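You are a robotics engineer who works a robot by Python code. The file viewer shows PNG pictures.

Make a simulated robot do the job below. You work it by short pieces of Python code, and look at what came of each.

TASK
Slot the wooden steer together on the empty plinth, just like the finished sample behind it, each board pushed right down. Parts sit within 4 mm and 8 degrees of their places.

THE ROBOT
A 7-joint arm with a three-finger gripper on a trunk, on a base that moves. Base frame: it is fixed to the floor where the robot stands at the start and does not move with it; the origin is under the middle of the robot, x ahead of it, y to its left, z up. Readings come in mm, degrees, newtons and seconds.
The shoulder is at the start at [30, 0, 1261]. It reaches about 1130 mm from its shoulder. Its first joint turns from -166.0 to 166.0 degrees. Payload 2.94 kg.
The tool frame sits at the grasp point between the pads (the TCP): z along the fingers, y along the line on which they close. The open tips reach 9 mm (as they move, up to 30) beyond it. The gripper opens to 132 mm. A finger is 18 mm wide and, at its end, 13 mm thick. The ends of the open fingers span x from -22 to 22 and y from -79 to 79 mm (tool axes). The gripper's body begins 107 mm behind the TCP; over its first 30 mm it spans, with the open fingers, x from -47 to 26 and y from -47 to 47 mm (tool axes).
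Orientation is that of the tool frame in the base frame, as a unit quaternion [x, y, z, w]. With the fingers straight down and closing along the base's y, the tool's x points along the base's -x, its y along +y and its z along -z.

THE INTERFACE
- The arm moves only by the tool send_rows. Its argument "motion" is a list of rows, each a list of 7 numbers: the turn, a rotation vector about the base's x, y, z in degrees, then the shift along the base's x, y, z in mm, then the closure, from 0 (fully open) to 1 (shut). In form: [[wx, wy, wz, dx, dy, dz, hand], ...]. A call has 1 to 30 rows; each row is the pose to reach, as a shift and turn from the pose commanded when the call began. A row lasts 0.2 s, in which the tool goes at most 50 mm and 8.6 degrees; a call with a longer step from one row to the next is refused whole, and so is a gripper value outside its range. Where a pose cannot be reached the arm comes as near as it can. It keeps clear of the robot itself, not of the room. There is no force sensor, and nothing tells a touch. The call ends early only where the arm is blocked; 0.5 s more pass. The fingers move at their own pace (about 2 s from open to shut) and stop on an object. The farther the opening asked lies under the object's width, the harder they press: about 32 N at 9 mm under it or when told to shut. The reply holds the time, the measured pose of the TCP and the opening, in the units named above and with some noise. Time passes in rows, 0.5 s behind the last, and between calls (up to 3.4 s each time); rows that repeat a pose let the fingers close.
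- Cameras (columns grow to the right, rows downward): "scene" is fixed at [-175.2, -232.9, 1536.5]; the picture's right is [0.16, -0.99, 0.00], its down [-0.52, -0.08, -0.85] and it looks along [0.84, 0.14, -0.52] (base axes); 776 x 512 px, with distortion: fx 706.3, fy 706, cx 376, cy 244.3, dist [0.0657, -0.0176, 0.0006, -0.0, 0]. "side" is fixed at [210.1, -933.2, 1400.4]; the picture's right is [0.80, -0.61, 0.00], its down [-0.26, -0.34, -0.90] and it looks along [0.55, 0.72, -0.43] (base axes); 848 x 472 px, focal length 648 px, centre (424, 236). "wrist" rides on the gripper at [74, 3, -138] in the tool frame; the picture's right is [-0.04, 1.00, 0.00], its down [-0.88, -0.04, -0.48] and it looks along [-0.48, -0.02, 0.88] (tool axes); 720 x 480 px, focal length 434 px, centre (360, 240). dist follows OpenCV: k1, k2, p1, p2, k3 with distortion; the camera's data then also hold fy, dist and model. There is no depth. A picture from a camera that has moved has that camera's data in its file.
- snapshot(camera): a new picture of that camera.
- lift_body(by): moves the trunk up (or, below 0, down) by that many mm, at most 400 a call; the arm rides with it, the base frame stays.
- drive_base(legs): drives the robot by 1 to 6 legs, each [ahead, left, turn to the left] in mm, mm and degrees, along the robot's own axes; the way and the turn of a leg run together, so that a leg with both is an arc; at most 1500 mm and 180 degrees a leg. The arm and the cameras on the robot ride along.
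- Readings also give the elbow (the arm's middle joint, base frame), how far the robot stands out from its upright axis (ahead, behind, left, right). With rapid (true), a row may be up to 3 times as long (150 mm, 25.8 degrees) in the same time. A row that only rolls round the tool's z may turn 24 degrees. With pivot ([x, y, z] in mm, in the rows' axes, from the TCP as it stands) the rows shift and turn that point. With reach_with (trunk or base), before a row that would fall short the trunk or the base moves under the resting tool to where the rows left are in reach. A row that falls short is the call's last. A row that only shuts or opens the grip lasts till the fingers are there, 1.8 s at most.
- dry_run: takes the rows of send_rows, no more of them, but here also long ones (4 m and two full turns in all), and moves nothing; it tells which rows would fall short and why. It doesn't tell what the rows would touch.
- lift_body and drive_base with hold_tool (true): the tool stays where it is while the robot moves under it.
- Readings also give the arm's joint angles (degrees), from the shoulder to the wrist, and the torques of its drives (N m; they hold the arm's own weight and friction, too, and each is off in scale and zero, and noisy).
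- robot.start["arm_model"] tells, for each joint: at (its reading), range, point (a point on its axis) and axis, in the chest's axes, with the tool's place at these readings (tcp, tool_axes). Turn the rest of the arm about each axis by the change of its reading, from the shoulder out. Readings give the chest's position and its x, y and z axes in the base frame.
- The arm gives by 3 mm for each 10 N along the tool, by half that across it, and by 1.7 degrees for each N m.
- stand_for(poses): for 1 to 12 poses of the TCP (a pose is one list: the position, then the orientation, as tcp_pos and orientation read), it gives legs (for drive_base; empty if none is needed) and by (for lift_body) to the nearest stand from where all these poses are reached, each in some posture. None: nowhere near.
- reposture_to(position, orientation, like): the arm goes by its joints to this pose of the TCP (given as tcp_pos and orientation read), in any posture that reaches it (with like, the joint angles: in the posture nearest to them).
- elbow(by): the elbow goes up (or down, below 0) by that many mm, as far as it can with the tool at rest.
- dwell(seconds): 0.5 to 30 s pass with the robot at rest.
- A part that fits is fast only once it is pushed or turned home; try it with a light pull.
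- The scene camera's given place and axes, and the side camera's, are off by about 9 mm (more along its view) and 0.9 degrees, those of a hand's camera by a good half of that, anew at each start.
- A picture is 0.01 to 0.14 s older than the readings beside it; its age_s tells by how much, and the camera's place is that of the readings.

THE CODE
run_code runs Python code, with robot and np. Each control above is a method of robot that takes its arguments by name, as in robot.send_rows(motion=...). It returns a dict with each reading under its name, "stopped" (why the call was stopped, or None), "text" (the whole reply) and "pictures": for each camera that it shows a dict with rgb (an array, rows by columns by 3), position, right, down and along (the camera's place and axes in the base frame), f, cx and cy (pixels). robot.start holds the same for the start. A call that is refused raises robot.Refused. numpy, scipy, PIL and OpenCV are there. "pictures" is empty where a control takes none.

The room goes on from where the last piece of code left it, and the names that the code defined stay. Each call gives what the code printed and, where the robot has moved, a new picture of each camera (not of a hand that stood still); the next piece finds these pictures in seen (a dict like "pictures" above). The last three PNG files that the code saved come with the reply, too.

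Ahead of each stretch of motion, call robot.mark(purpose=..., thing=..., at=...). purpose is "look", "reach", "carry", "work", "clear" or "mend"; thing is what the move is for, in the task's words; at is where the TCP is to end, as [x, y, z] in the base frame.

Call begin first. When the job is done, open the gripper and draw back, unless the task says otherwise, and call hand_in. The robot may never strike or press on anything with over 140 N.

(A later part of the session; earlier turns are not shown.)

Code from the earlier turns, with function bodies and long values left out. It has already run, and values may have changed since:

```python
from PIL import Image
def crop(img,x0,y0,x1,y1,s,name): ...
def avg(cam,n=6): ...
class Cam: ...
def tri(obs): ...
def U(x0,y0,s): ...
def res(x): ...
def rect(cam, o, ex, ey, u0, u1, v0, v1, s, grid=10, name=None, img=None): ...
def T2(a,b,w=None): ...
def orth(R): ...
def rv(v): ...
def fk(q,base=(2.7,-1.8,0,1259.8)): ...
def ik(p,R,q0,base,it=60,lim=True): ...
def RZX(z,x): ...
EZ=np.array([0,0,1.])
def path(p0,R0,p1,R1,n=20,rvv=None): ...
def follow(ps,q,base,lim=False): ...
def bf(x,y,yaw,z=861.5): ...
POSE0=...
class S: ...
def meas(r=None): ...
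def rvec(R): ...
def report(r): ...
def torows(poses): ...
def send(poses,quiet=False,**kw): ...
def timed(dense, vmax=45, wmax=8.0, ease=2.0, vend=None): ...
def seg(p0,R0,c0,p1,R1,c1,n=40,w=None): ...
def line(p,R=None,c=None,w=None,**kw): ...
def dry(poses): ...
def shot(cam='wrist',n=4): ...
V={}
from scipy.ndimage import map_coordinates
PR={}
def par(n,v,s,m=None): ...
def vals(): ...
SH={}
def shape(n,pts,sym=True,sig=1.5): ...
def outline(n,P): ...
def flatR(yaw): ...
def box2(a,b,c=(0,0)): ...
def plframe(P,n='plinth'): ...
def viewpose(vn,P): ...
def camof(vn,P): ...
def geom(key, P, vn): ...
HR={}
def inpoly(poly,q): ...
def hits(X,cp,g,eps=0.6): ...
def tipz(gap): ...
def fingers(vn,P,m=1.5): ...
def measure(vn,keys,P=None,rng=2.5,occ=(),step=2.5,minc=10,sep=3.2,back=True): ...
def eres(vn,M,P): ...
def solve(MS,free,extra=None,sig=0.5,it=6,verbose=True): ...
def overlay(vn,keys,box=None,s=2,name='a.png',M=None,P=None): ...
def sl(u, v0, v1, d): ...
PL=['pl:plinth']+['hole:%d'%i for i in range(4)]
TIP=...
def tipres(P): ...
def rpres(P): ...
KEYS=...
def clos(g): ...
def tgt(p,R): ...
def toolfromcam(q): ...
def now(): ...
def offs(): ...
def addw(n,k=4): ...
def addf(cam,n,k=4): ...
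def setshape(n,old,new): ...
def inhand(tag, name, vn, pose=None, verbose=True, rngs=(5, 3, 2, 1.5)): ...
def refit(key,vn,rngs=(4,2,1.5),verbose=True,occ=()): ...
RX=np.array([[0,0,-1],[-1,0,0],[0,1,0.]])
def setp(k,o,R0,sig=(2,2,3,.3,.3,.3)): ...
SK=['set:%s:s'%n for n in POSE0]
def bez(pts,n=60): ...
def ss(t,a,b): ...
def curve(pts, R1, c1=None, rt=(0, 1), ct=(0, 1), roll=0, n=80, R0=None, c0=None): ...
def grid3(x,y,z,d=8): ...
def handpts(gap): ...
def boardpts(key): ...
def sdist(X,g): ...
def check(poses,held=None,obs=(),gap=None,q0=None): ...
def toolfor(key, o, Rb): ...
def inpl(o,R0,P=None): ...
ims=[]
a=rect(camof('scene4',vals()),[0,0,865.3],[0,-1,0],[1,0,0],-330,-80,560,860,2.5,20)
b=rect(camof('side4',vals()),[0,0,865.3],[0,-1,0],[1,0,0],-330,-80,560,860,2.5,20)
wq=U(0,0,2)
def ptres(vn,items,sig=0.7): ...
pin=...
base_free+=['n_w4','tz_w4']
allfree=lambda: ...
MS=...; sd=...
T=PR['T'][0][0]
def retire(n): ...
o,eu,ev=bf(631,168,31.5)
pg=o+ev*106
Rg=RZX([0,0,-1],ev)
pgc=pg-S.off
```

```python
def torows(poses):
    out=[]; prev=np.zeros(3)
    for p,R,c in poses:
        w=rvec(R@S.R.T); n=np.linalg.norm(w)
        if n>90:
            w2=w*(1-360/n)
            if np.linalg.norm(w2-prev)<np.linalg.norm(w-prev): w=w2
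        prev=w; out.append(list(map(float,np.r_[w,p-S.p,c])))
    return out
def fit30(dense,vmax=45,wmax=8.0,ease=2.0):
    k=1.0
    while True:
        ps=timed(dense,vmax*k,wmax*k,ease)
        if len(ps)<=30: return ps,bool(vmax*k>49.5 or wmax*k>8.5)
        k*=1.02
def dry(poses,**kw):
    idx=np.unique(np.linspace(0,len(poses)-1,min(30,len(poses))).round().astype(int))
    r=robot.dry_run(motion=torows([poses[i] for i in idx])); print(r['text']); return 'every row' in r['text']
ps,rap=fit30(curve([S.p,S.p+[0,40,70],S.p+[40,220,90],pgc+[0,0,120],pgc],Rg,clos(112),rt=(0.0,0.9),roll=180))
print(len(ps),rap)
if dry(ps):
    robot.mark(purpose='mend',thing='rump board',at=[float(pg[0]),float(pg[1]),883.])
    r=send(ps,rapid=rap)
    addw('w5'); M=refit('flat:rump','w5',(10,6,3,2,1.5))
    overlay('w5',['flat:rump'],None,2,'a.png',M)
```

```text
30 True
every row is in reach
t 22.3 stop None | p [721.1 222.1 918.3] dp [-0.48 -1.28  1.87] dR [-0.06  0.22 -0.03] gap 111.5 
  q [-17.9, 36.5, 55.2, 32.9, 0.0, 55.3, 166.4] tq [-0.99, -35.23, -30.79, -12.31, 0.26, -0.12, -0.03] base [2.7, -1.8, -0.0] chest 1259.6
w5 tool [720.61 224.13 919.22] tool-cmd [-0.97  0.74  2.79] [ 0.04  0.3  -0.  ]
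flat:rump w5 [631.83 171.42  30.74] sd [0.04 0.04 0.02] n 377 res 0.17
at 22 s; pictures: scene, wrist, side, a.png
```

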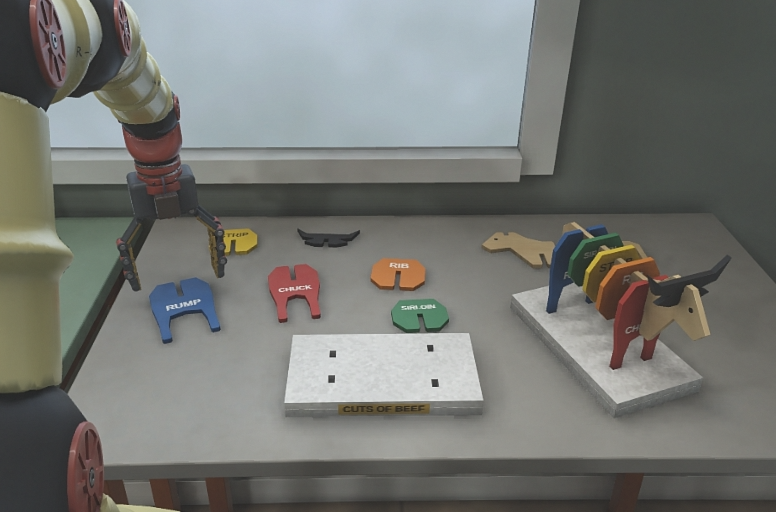

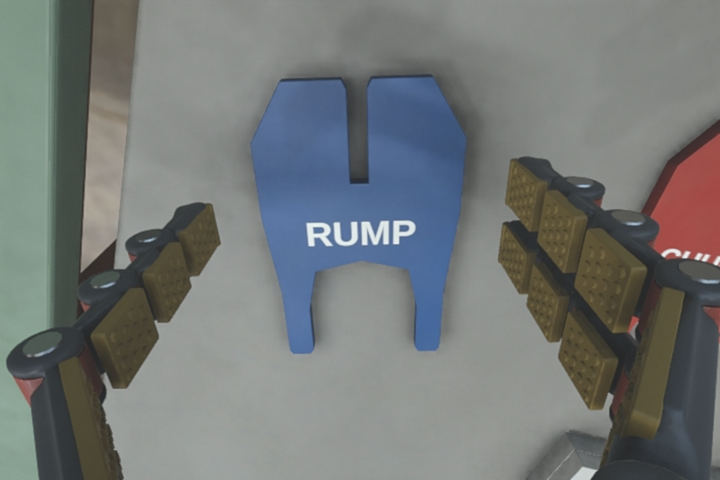

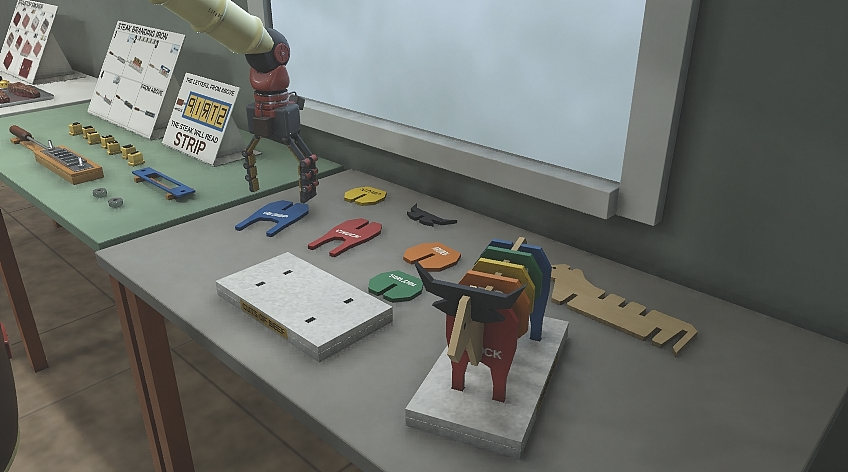

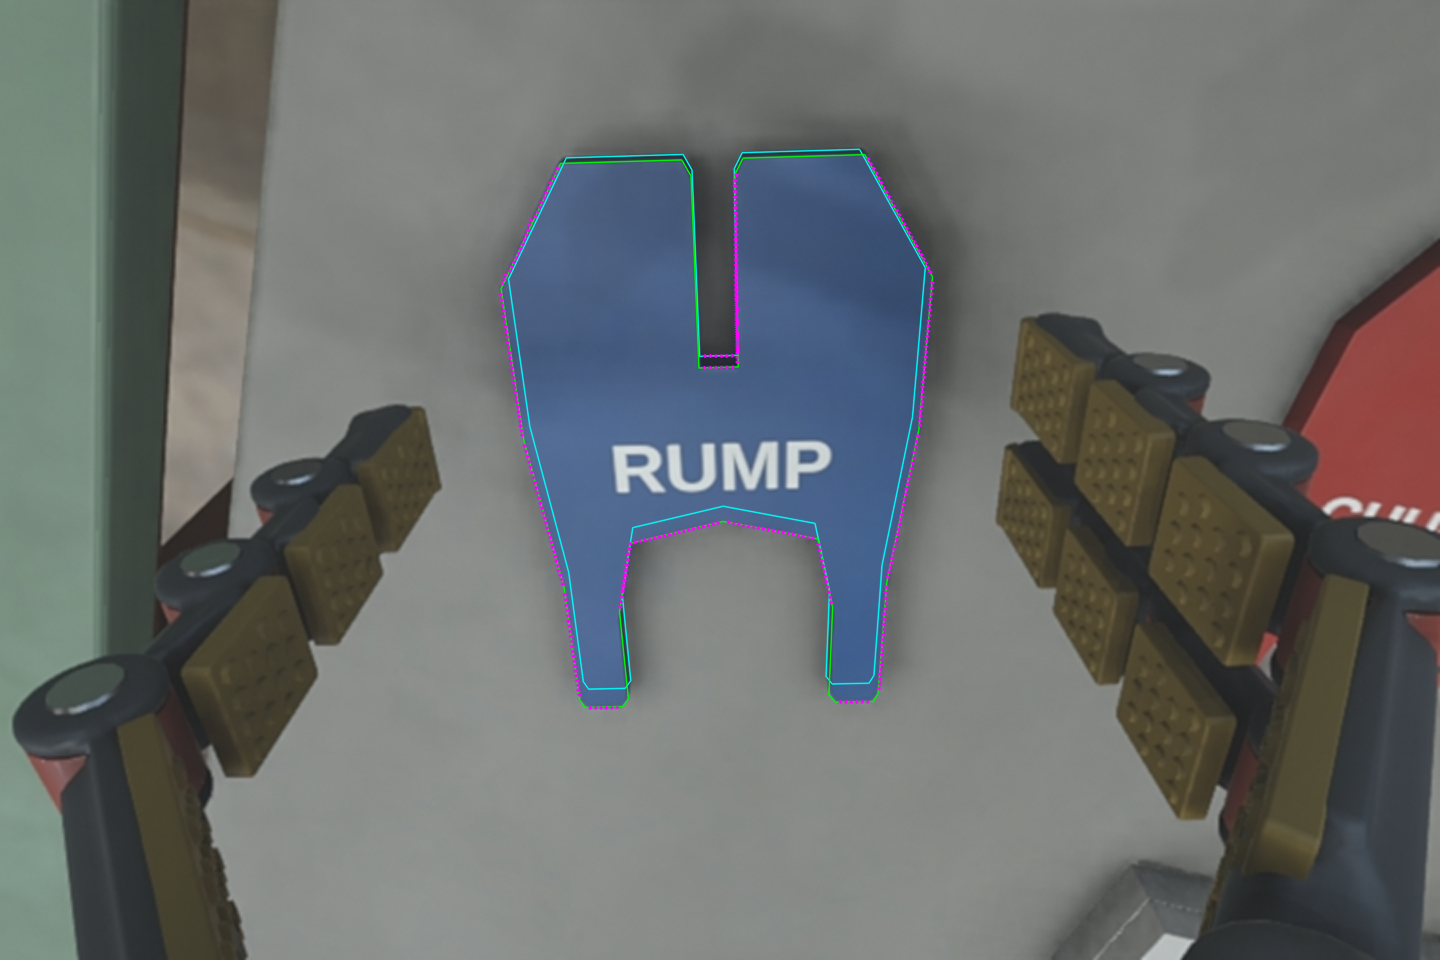

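```python
PR['h_rump:a'][0][:]=[-106.9,0,16.5,0,0,0]; refit('hand:rump:a','w3')
inhand('b','rump','w5')
h=PR['h_rump:b'][0]; ztop=PR['h_rump:a'][0][2]
def goto_rel(key,want,fixtilt=False):
    # command so that the board's origin comes to `want` in tool axes and squares up with the fingers
    h=PR['h_'+key[5:]][0]; w=h[3:].copy()
    if not fixtilt: w[:2]=0
    R=S.R@rv(w); return S.p+S.R@h[:3]-R@np.array(want,float),R
P=vals(); p,R=viewpose('w5',P); _,o,Rb,_=geom('hand:rump:b',P,'w5'); print(o, o+Rb[:,1]*106)
pg,Rg=goto_rel('hand:rump:b',[-105.7,0,0]); 
ctr=h[:3]+rv(h[3:])@HR['rump:b']@[0,105.7,0]; print('centre in tool',ctr)
dz=ctr[2]-(ztop-1.2); pg=S.p+S.R@[ctr[0],ctr[1],0]-EZ*dz; print(pg,dz)
ps=line(pg,Rg,clos(103),vmax=15); ps+=[(pg,Rg,clos(92))]
r=send(ps); addw('w6'); PR['h_rump:b'][0][:]=[-105.7,0,ztop,0,0,0]; PR['h_rump:b'][1][:]=PR['h_rump:b'][0]; refit('hand:rump:b','w6')
r=send(line(S.p+EZ*9,vmax=4)); addw('w7'); M=refit('hand:rump:b','w7')
overlay('w7',['hand:rump:b'],(130,70,600,430),3,'a.png');
```

```text
hand:rump:a w3 [-106.79    0.01   16.06   -0.06   -0.07   -0.03] sd [0.02 0.03 0.06 0.08 0.06 0.02] n 466 res 0.11
hand:rump:b w5 [-102.73   -1.22   52.57   -0.23    0.42    0.72] sd [0.04 0.04 0.12 0.12 0.09 0.02] n 378 res 0.11
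[632.1  171.53 867.08] [723.17 225.78 867.41]
centre in tool [ 2.96  0.1  51.8 ]
[724.16 224.85 879.49] 36.94475343413724
t 24.0 stop None | p [724.3 225.7 884.2] dp [0.14 0.85 4.71] dR [-0.17  0.19 -0.29] gap 95.9 
  q [-18.0, 41.5, 53.7, 31.0, 0.0, 53.7, 167.5] tq [-0.12, -33.2, -27.93, -11.03, -0.01, -0.2, 0.0] base [2.7, -1.8, -0.0] chest 1260.5
w6 tool [723.82 226.71 882.68] tool-cmd [-0.34  1.86  3.19] [-0.    0.24 -0.32]
hand:rump:b w6 [-107.52    0.34   15.7    -0.12   -1.19   -0.25] sd [0.03 0.04 0.08 0.1  0.07 0.02] n 378 res 0.3
t 25.5 stop None | p [725.9 224.7 890.6] dp [ 1.74 -0.15  2.11] dR [-0.31  0.27 -0.29] gap 95.9 
  q [-18.0, 40.4, 54.7, 30.4, -0.2, 54.4, 167.6] tq [-0.7, -35.72, -32.03, -11.6, 0.27, -0.04, -0.05] base [2.7, -1.8, -0.0] chest 1259.8
w7 tool [725.89 225.49 890.49] tool-cmd [1.73 0.65 2.01] [-0.12  0.28 -0.4 ]
hand:rump:b w7 [-108.42    0.33   16.88   -0.31    0.55   -0.28] sd [0.03 0.03 0.07 0.09 0.06 0.02] n 480 res 0.17
at 25 s; pictures: scene, wrist, side, a.png
```

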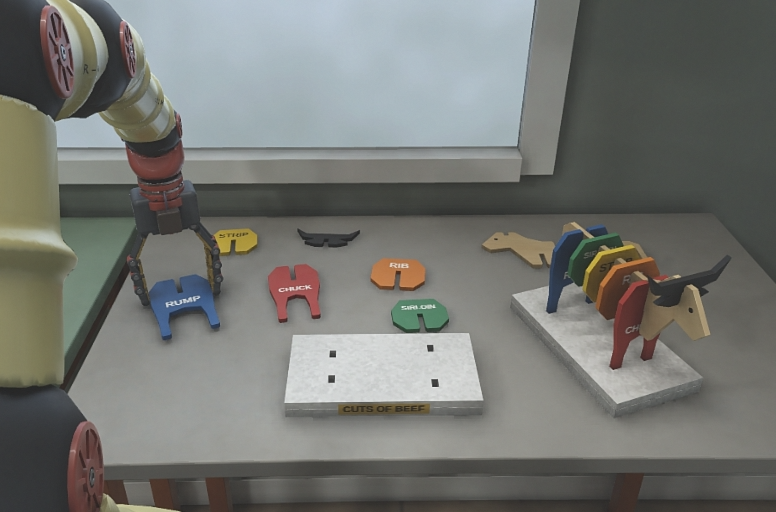

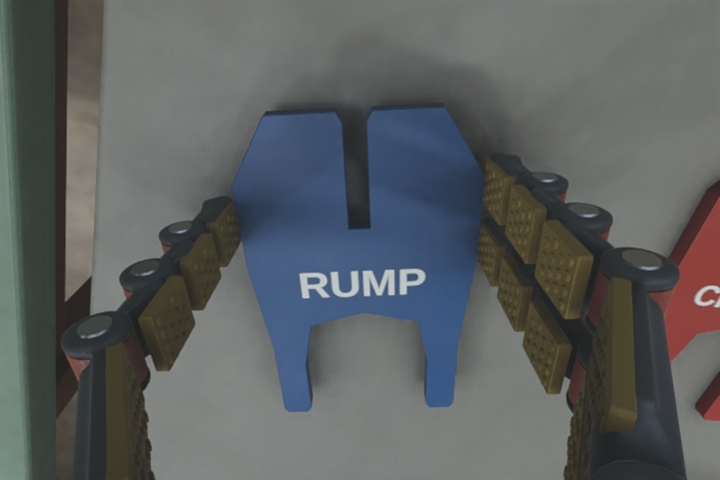

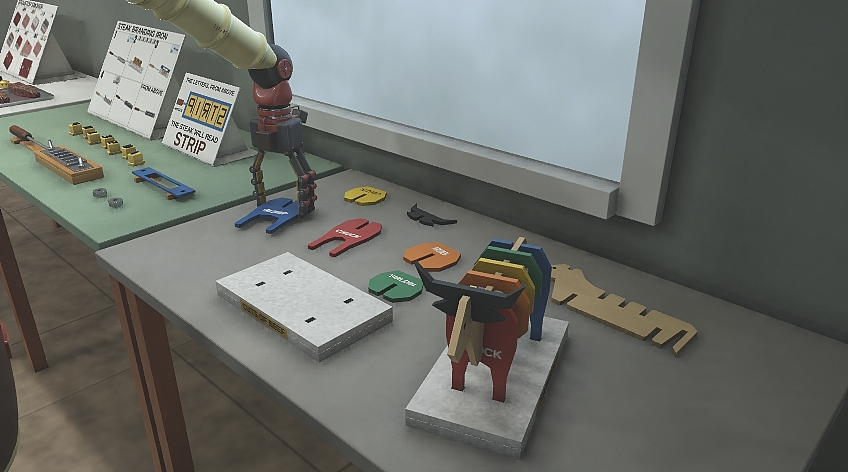

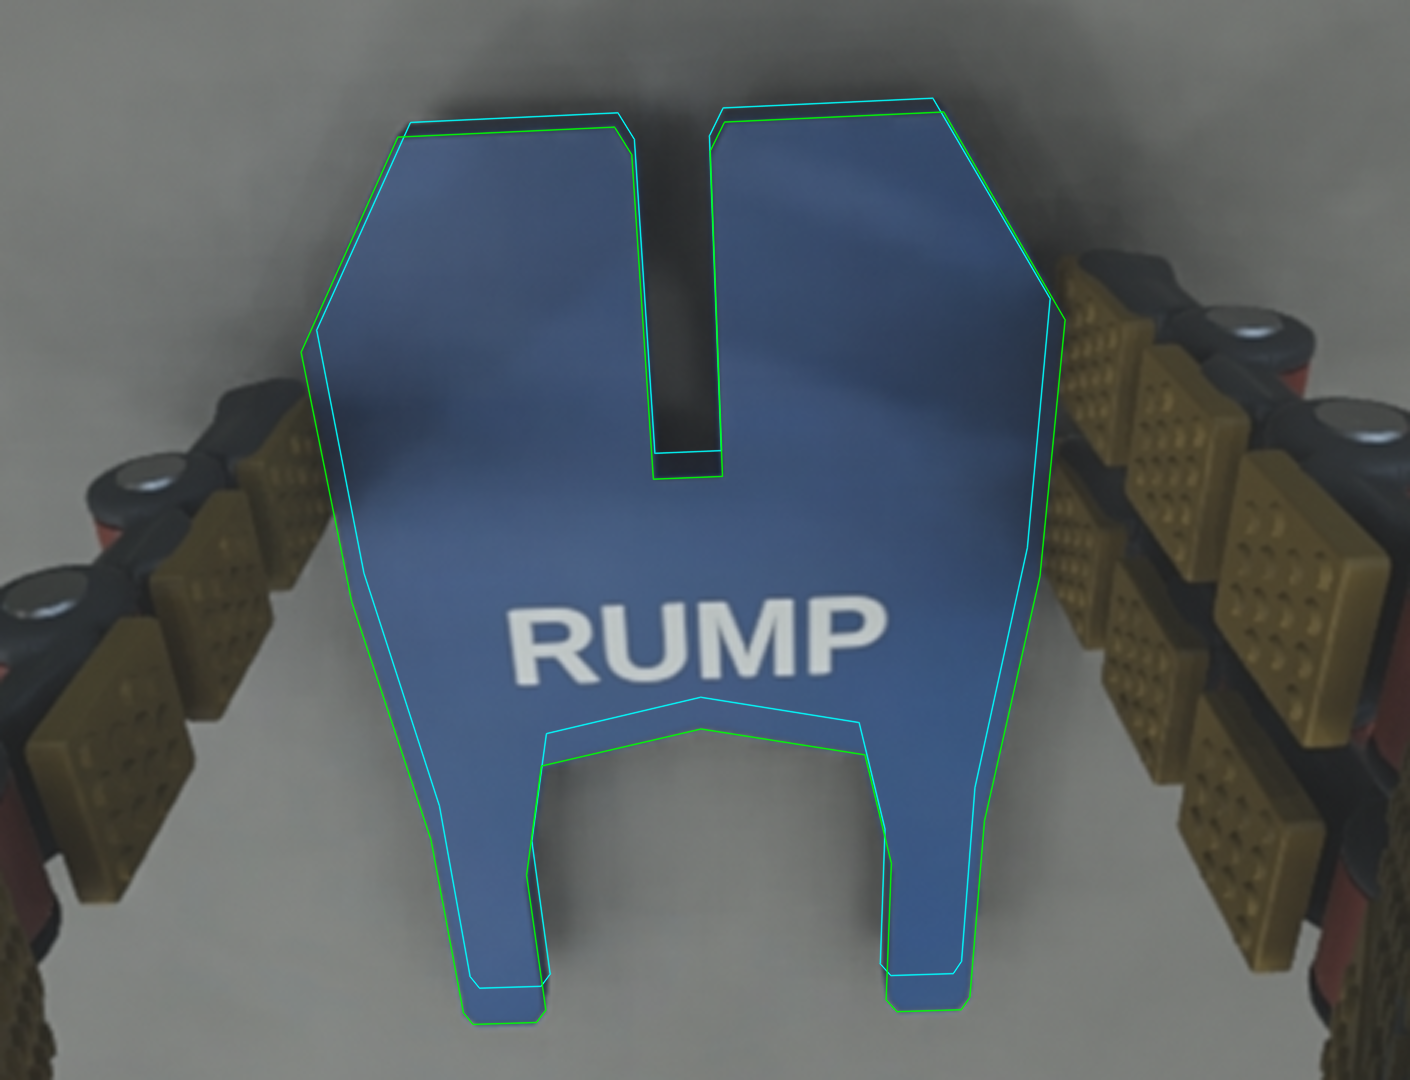

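```python
def ctr(key,v):
    h=PR['h_'+key[5:]][0]; return h[:3]+rv(h[3:])@HR[key[5:]]@[0,v,0]
M=refit('hand:rump:b','w7',(1.5,1.5)); print(ctr('hand:rump:b',106))
S.last=robot.dwell(seconds=2.5); report(S.last)
addw('w8'); M=refit('hand:rump:b','w8'); print(ctr('hand:rump:b',106))
```

```text
hand:rump:b w7 [-108.42    0.33   16.89   -0.31    0.55   -0.28] sd [0.03 0.03 0.07 0.09 0.07 0.02] n 480 res 0.16
[-2.42 -0.18 15.87]
t 28.0 stop None | p [725.5 224.6 890.2] dp [ 1.34 -0.25  1.71] dR [-0.31  0.27 -0.29] gap 95.9 
  q [-18.0, 40.4, 54.8, 30.4, -0.2, 54.4, 167.6] tq [-0.91, -35.79, -30.89, -12.4, 0.32, -0.05, -0.02] base [2.7, -1.8, -0.0] chest 1259.8
w8 tool [725.55 225.38 890.21] tool-cmd [1.39 0.53 1.73] [-0.13  0.29 -0.39]
hand:rump:b w8 [-108.42    0.33   16.9    -0.31    0.56   -0.28] sd [0.03 0.03 0.07 0.09 0.07 0.02] n 479 res 0.16
[-2.42 -0.18 15.86]
at 28 s; pictures: scene, wrist, side
```

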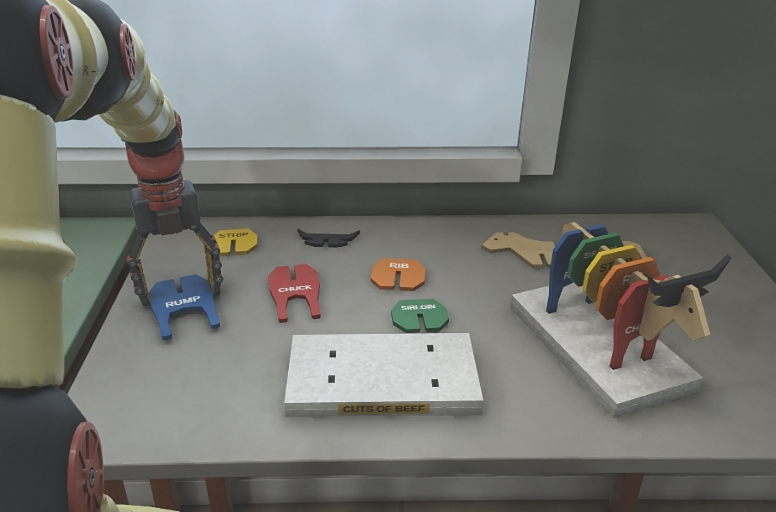

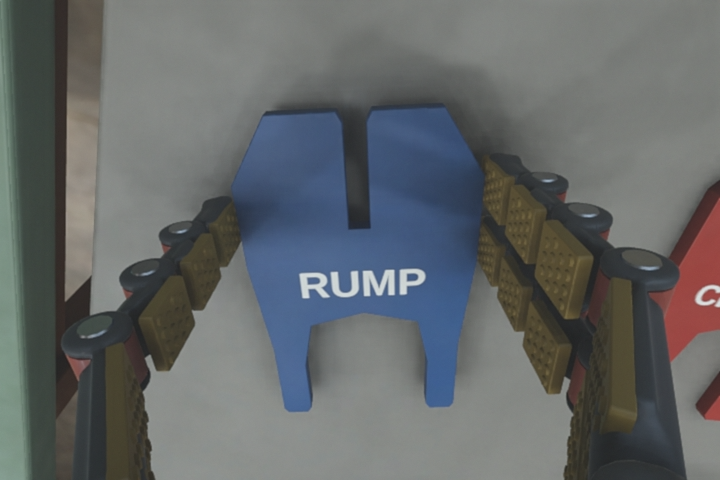

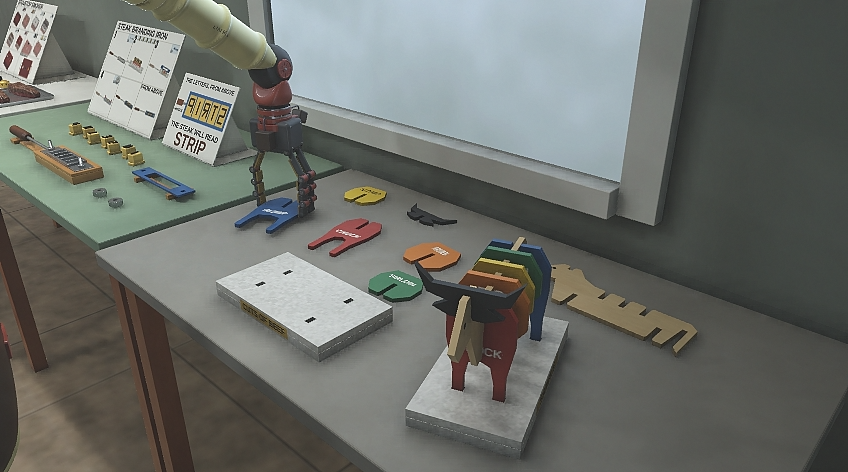

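```python
key='hand:rump:b'
pt,Rt=toolfor(key,*inpl([70.4-T/2,0,16],RX)); S.off=np.array([0.8,-1.5,1.0]); pt=pt-S.off; print(pt)
dense=curve([S.p,S.p+[-5,-10,70],S.p+[-70,-60,140],pt+[-10,160,80],pt+[0,10,60],pt],Rt,rt=(0.03,0.92),roll=-180)
ps=timed(dense,vmax=35,wmax=7.5,ease=3)
qs=check(ps,key,['flat:chuck','flat:strip'],96)
B=boardpts(key); print([round(float((p+B@R.T)[:,2].min()-859)) for p,R,c in ps])
k=32
ps1=timed(dense[:k+1],vmax=30,wmax=7,ease=3); print(len(ps1),ps1[-1][0])
if dry(ps1):
    robot.mark(purpose='carry',thing='rump board',at=[float(pt[0]),float(pt[1]),float(pt[2]-26)])
    r=send(ps1); addw('w9'); M=refit(key,'w9'); print(ctr(key,106))
```

```text
[ 592.02 -178.7  1008.36]
39 rows; close: {('hand', 'table'): (11.9, 0), ('held', 'table'): (10.3, 0), ('held', 'pl:plinth'): (15.0, 38)}
 q end [ -9.38  37.3   54.18  71.27 -90.6   89.14 -17.13] 
 margin [141.83  76.39  40.31  27.69  73.4   25.48   4.98] err 0.0 max step [2.38 2.35 0.61 1.74 4.08 2.49 5.86]
[10, 27, 45, 56, 65, 72, 79, 85, 89, 93, 96, 99, 102, 105, 108, 112, 115, 118, 120, 123, 126, 129, 131, 124, 117, 110, 103, 97, 91, 86, 82, 79, 77, 76, 75, 72, 60, 46, 41]
18 [ 654.42  111.05 1016.11]
every row is in reach
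t 32.1 stop None | p [ 654.1  110.2 1017.9] dp [-0.32 -0.85  1.79] dR [-0.28 -0.19 -0.06] gap 95.9 
  q [-21.5, 30.4, 51.1, 43.4, -28.8, 78.6, 94.5] tq [-0.76, -33.67, -30.53, -11.53, -0.5, 0.6, 0.0] base [2.7, -1.8, -0.0] chest 1258.2
w9 tool [ 653.58  110.3  1018.44] tool-cmd [-0.84 -0.75  2.33] [-0.31 -0.18 -0.22]
hand:rump:b w9 [-108.62    0.28   16.82   -0.42    0.37   -0.29] sd [0.03 0.03 0.07 0.09 0.07 0.02] n 491 res 0.24
[-2.63 -0.27 16.14]
at 32 s; pictures: scene, wrist, side
```

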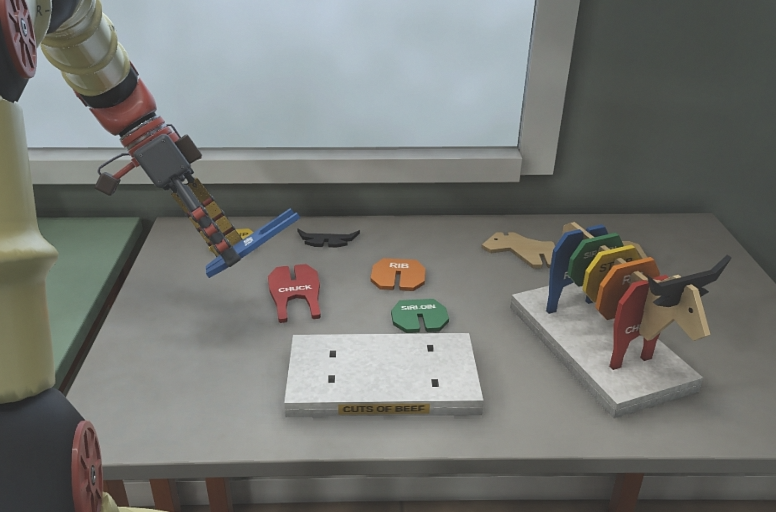

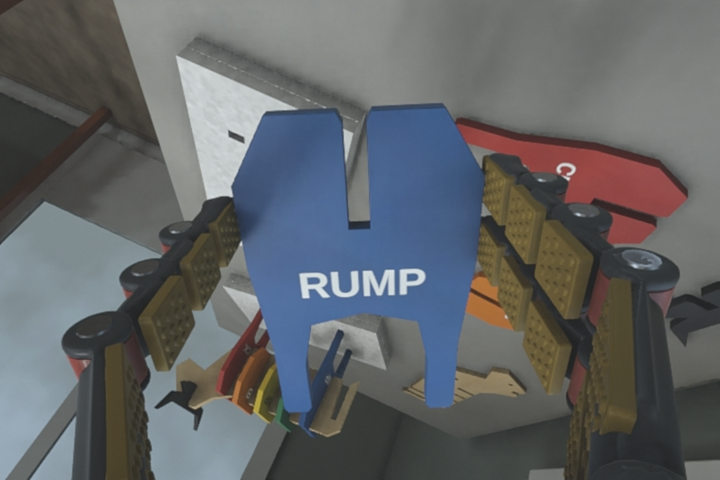

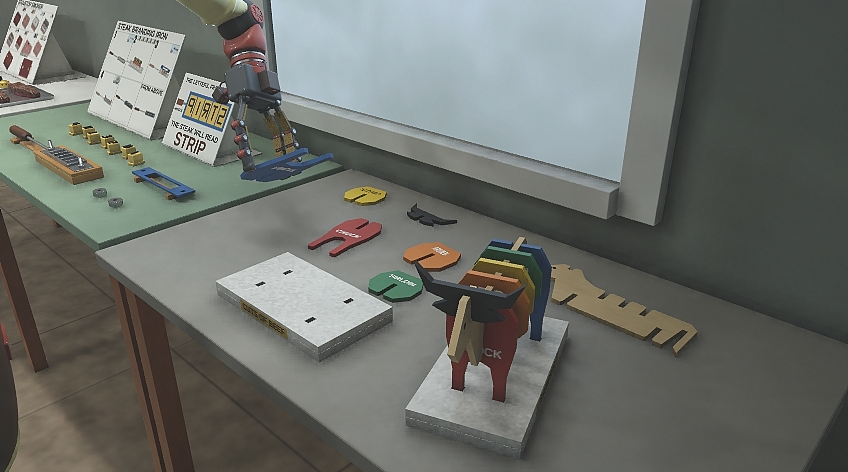

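```python
ps2=timed(dense[k:],vmax=30,wmax=7,ease=3); print(len(ps2))
if dry(ps2):
    r=send(ps2); addw('w10'); M=refit(key,'w10'); print(ctr(key,106))
    addf('scene','scene10'); addf('side','side10')
    overlay('w10',[key]+PL,(180,80,540,480),3,'a.png');
```

```text
27
every row is in reach
t 37.9 stop None | p [ 589.9 -178.8 1008.5] dp [-2.12 -0.1   0.14] dR [ 0.1   0.01 -0.11] gap 95.9 
  q [-9.4, 36.8, 52.3, 74.4, -90.5, 89.2, -15.8] tq [-0.85, -28.5, -23.37, -6.22, -0.32, 1.77, -0.14] base [2.7, -1.8, -0.0] chest 1258.9
w10 tool [ 591.56 -178.27 1009.33] tool-cmd [-0.47  0.43  0.96] [ 0.06 -0.03  0.05]
hand:rump:b w10 [-108.32    0.36   18.02   -0.47    1.54   -0.32] sd [0.03 0.04 0.09 0.11 0.08 0.02] n 432 res 0.25
[-2.36 -0.24 15.18]
at 38 s; pictures: scene, wrist, side, a.png
```

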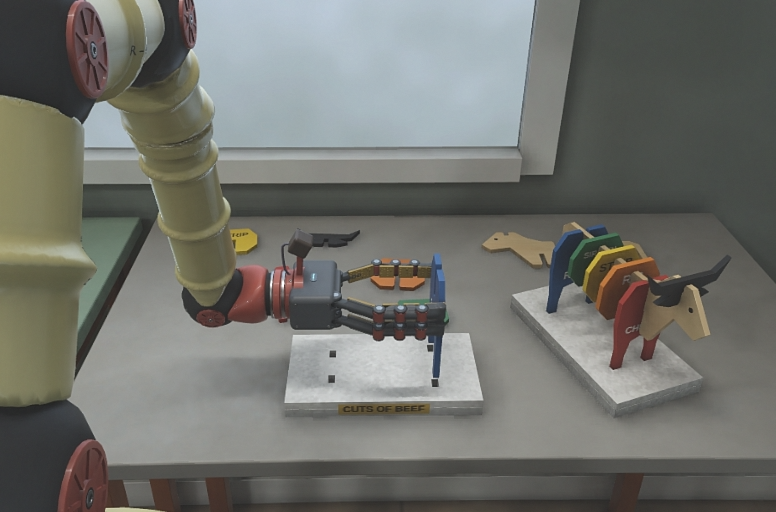

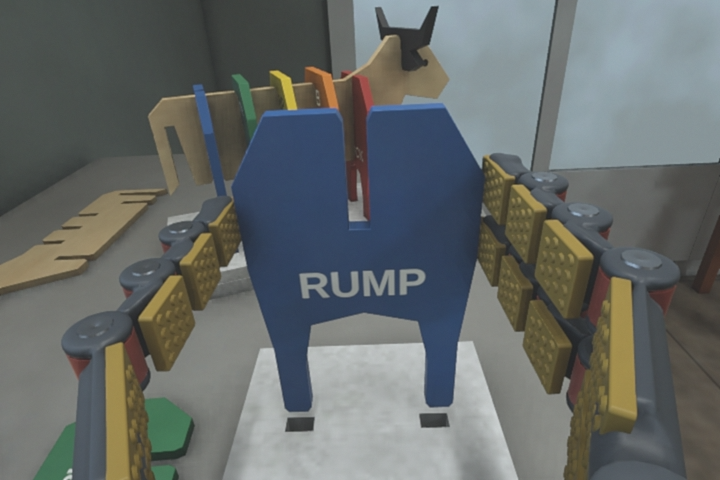

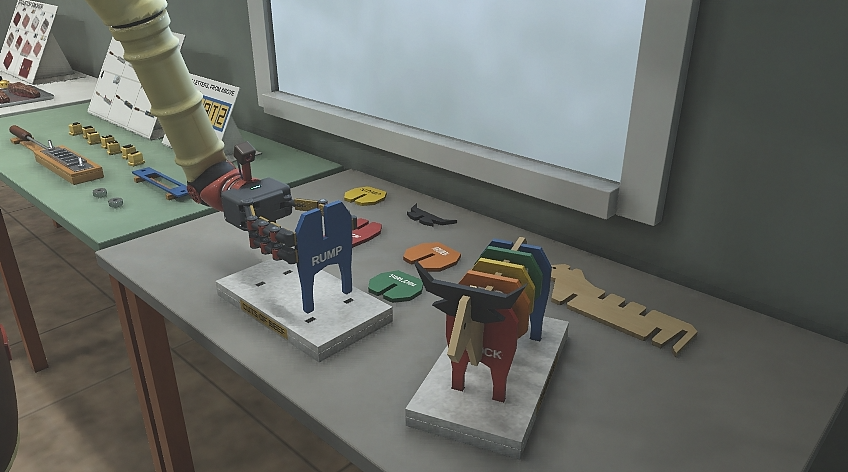

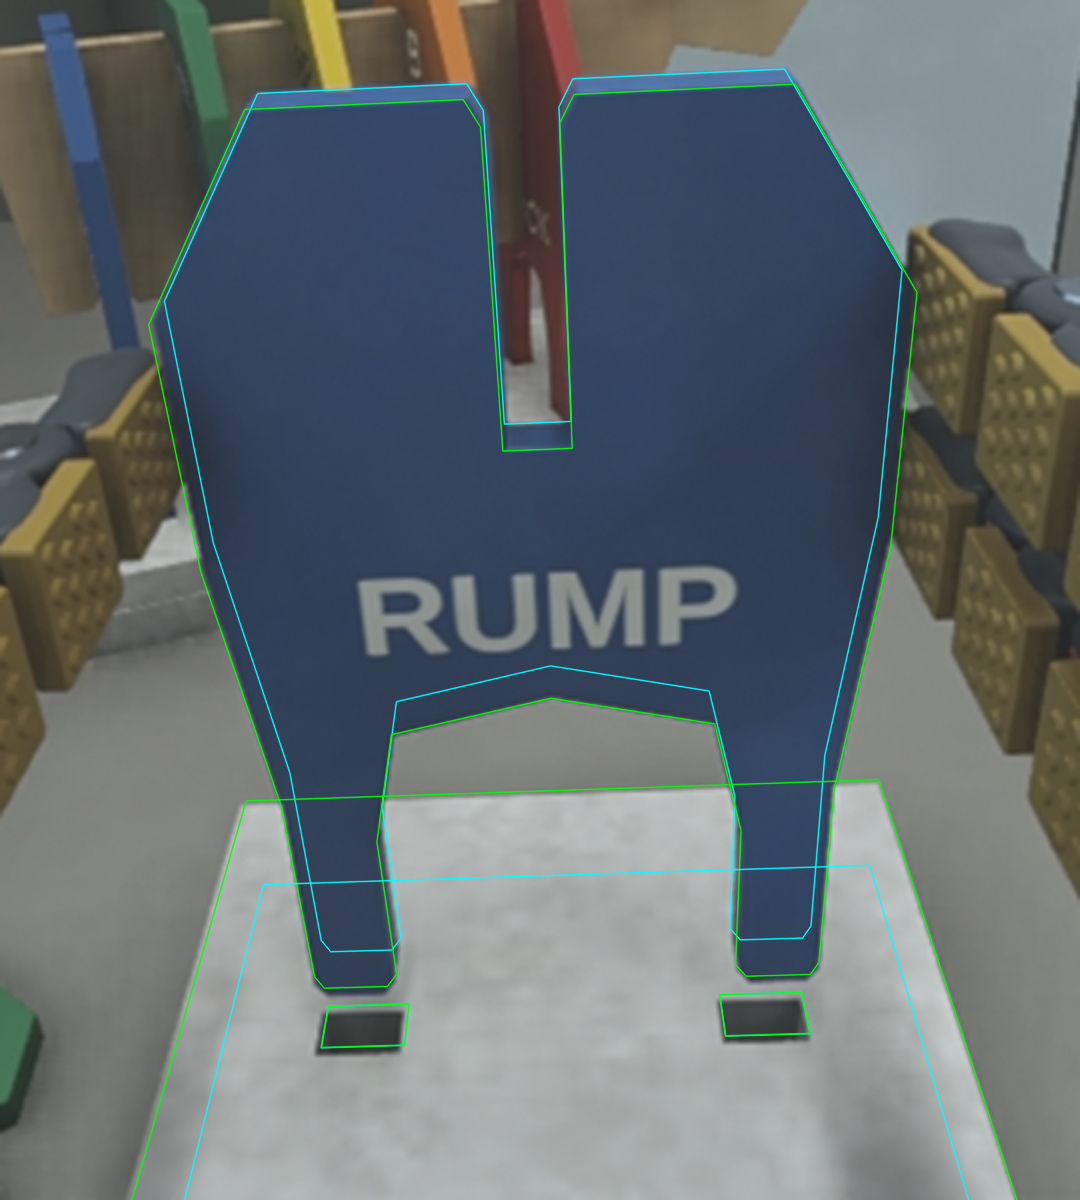

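```python
# is the blur symmetric in gamma or in linear light?
img=V['w10']['rgb'].astype(float).mean(2)
P=vals(); M=measure('w10',[key]); m=M[key]; m=m[(m[:,4]>365)&(m[:,4]<400)&(m[:,1]==0)]
s=np.arange(-4,4.01,0.5); q=m[:,None,3:5]+s[None,:,None]*m[:,None,5:7]-0.5
pr=map_coordinates(img,[q[...,1],q[...,0]],order=3); pr=np.where((pr[:,-1]>pr[:,0])[:,None],pr,pr[:,::-1]); pr=pr[(pr[:,0]<75)&(pr[:,-1]>150)].mean(0)
for g in [1,2.2]:
    x=pr**g; x=(x-x[0])/(x[-1]-x[0]); print(g,np.round(x,2))
def viewpose(vn,P):
    vn=V[vn].get('pose',vn); p,R=V[vn]['meas']; n=P.get('n_'+vn)
    return (p,R) if n is None else (p+n[:3],rv(n[3:])@R)
def rel(key,vn,P=None):
    P=P or vals(); _,o,Rb,_=geom(key,P,vn); po,Rp=plframe(P); return (o-po)@Rp,Rp.T@Rb
def joint(key,tag,world,views=('w','scene','side'),rngs=(3,2,1.5),R0=RX,occ=(),free=(),show=True):
    w='w'+tag; PR['n_'+w][2][:]=[1.5,1.5,1.5,.2,.2,.2]
    for c in('scene','side'):
        if c+tag in V: V[c+tag]['pose']=w
    for g in rngs:
        Ms={v+tag:measure(v+tag,[key]+(list(world) if v=='w' else []),rng=g if v=='w' else min(g,2),occ=list(occ)+([] if v=='w' else list(world))) for v in views}
        sd=solve(Ms,['n_'+w,'h_'+key[5:]]+list(free),verbose=False)
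    o,Rr=rel(key,w)
    if show: print(views,'o',o,'rot',rvec(Rr@R0.T),'h',PR['h_'+key[5:]][0],'n',PR['n_'+w][0],{vn:(len(eres(vn,M,vals())),round(float(np.median(np.abs(eres(vn,M,vals())))),2)) for vn,M in Ms.items() if M})
    return Ms
print('want u',70.41-T/2)
Ms=joint(key,'10',PL,('w',)); Ms=joint(key,'10',PL)
a=overlay('scene10',[key]+PL,(400,245,480,400),6,None,Ms['scene10']); b=overlay('side10',[key]+PL,(280,190,380,345),6,None,Ms['side10'])
Image.fromarray(np.hstack([a,b])).save('a.png')
```

```text
1 [0.   0.01 0.02 0.03 0.02 0.01 0.07 0.25 0.53 0.81 0.98 1.03 1.02 1.01 1.   1.   1.  ]
2.2 [0.   0.   0.01 0.02 0.01 0.   0.04 0.16 0.4  0.72 0.97 1.05 1.03 1.01 1.   1.   1.  ]
want u 66.51325490533546
('w',) o [67.66 -1.49 15.1 ] rot [ 0.05 -0.98 -0.1 ] h [-108.31    0.37   18.04   -0.44    1.56   -0.32] n [-0.34 -2.27 -0.95 -0.02 -0.06 -0.02] {'w10': (537, 0.18)}
('w', 'scene', 'side') o [66.65 -1.55 15.18] rot [-0.03  0.14 -0.05] h [-108.63    0.42   17.28   -0.41    0.63   -0.37] n [-0.3  -2.36 -0.52  0.15 -0.    0.01] {'w10': (542, 0.28), 'scene10': (83, 0.25), 'side10': (102, 0.2)}
at 38 s; pictures: a.png
```

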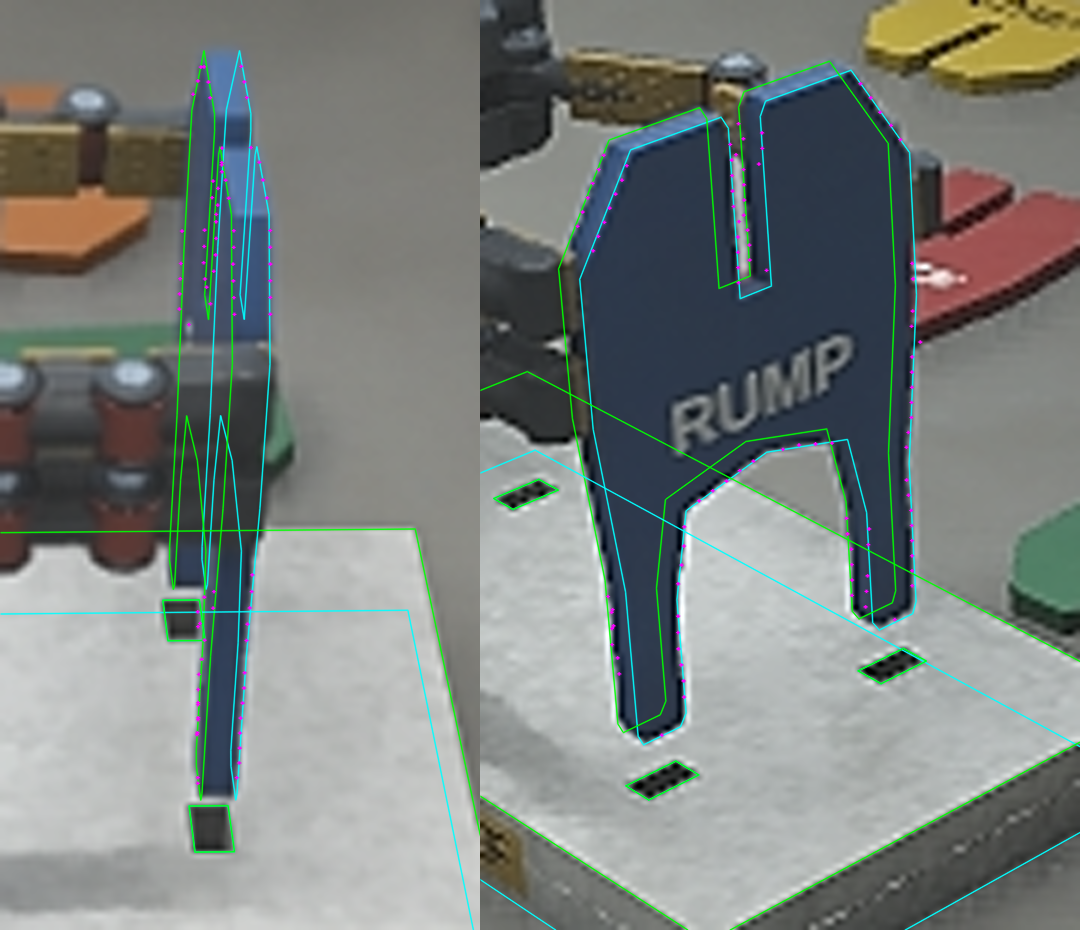

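```python
def corr(key,vn,want,R0=RX,pivot=None,rot=True):
    # new command that brings the held board from its measured place to want (plinth frame)
    P=vals(); p,R=viewpose(vn,P); pn,Rn=toolfor(key,*inpl(want,R0))
    if not rot:
        _,o,Rb,_=geom(key,P,vn); return V[vn]['cmd'][0]+inpl(want,R0)[0]-o,V[vn]['cmd'][1]
    return V[vn]['cmd'][0]+pn-p,Rn@R.T@V[vn]['cmd'][1]
def look(tag,cams=('scene','side')):
    addw('w'+tag)
    for c in cams: addf(c,c+tag)
pn,Rn=corr(key,'w10',[70.41-T/2,0,3],rot=False)
r=send(timed(curve([S.p,[pn[0],pn[1],S.p[2]-3],pn],Rn),vmax=6)); look('11')
PR['n_w11'][0][:]=PR['n_w10'][0]
Ms=joint(key,'11',PL)
a=overlay('scene11',[key]+PL,(410,330,470,400),8,None); b=overlay('w11',[key]+PL,(270,380,470,450),4,None)
Image.fromarray(np.hstack([a,np.vstack([b,overlay('w11',[],(270,380,470,450),4,None)])])).save('a.png')
```

```text
t 39.3 stop None | p [ 592.9 -177.7  998.3] dp [-0.63  0.6   2.11] dR [ 0.1   0.01 -0.11] gap 95.9 
  q [-9.4, 38.5, 52.1, 73.1, -90.4, 89.1, -15.6] tq [-0.51, -29.09, -22.94, -5.52, -0.29, 1.76, -0.11] base [2.7, -1.8, -0.0] chest 1258.9
w11 tool [ 592.98 -178.78  998.02] tool-cmd [-0.55 -0.49  1.83] [0.05 0.04 0.06]
('w', 'scene', 'side') o [66.37  1.17  4.37] rot [-0.05  0.2  -0.05] h [-108.7     0.43   17.24   -0.44    0.5    -0.38] n [ 0.92 -1.01  0.04  0.09 -0.07  0.03] {'w11': (518, 0.27), 'scene11': (79, 0.2), 'side11': (102, 0.2)}
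at 39 s; pictures: scene, wrist, side, a.png
```

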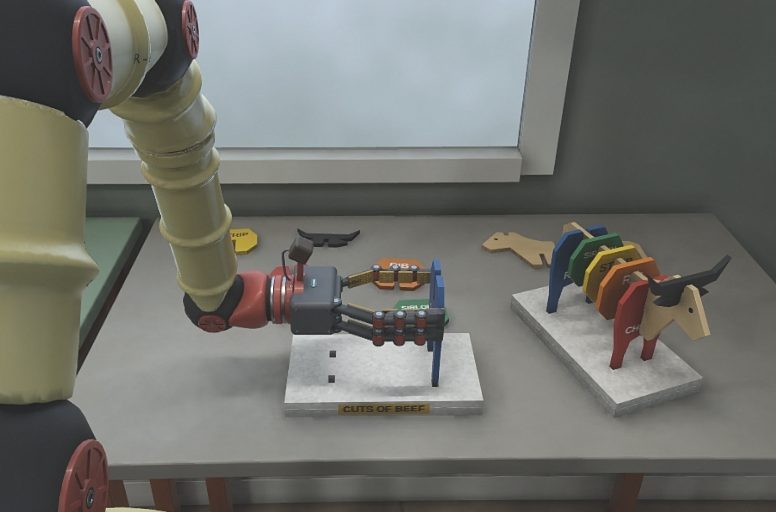

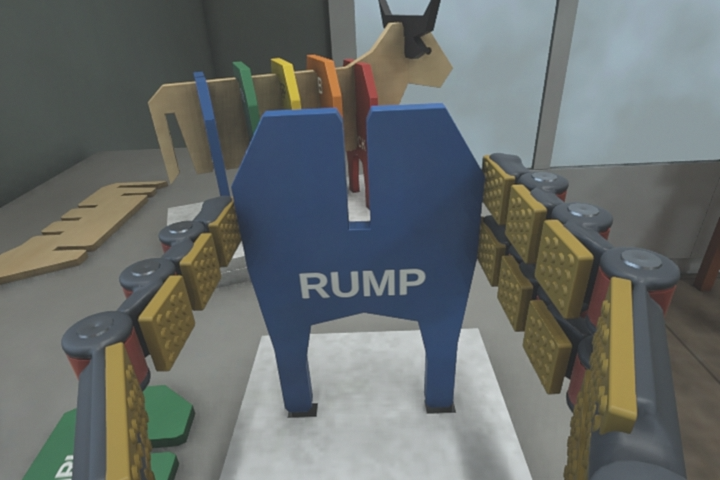

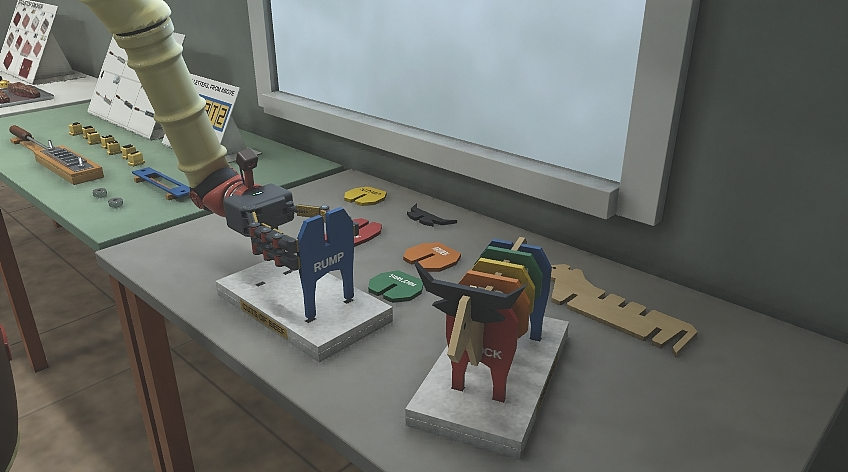

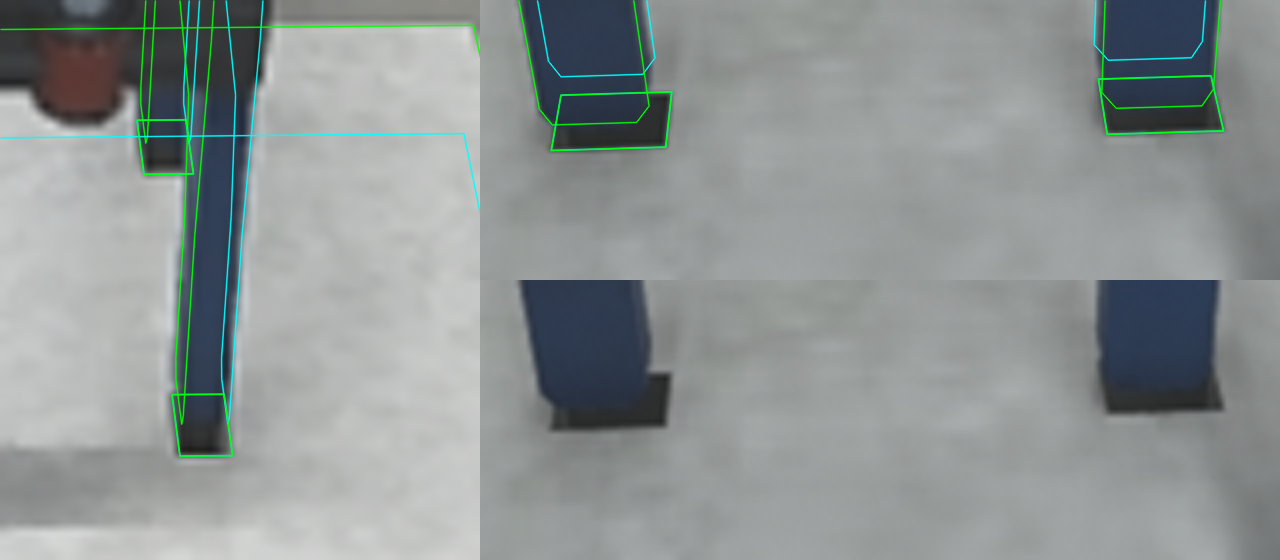

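```python
pn,Rn=corr(key,'w11',[70.41-T/2,0.2,-3],rot=False)
r=send(timed(curve([S.p,[pn[0],pn[1],S.p[2]-1],[pn[0],pn[1],S.p[2]-3],pn],Rn),vmax=3,ease=1)); look('12')
PR['n_w12'][0][:]=PR['n_w11'][0]
Ms=joint(key,'12',PL,occ=['pl:plinth'])
a=overlay('scene12',[],(410,330,470,400),8,None); b=overlay('w12',[key]+PL,(270,380,470,450),4,None)
Image.fromarray(np.hstack([a,np.vstack([b,overlay('w12',[],(270,380,470,450),4,None)])])).save('a.png')
```

```text
t 40.5 stop None | p [ 591.7 -178.5  991.4] dp [-0.9   0.1   2.58] dR [ 0.1   0.01 -0.11] gap 95.9 
  q [-9.4, 39.4, 52.3, 72.6, -90.4, 89.2, -15.1] tq [-1.1, -28.72, -22.69, -5.98, -0.14, 1.86, -0.11] base [2.7, -1.8, -0.0] chest 1258.9
w12 tool [ 591.8  -178.92  992.24] tool-cmd [-0.8  -0.32  3.43] [-0.03 -0.01 -0.  ]
('w', 'scene', 'side') o [66.77 -0.46 -2.49] rot [-0.06 -0.   -0.05] h [-108.68    0.41   17.65   -0.38    0.78   -0.34] n [ 0.62 -1.27 -1.03  0.25  0.04  0.04] {'w12': (495, 0.27), 'scene12': (77, 0.23), 'side12': (94, 0.23)}
at 41 s; pictures: scene, wrist, side, a.png
```

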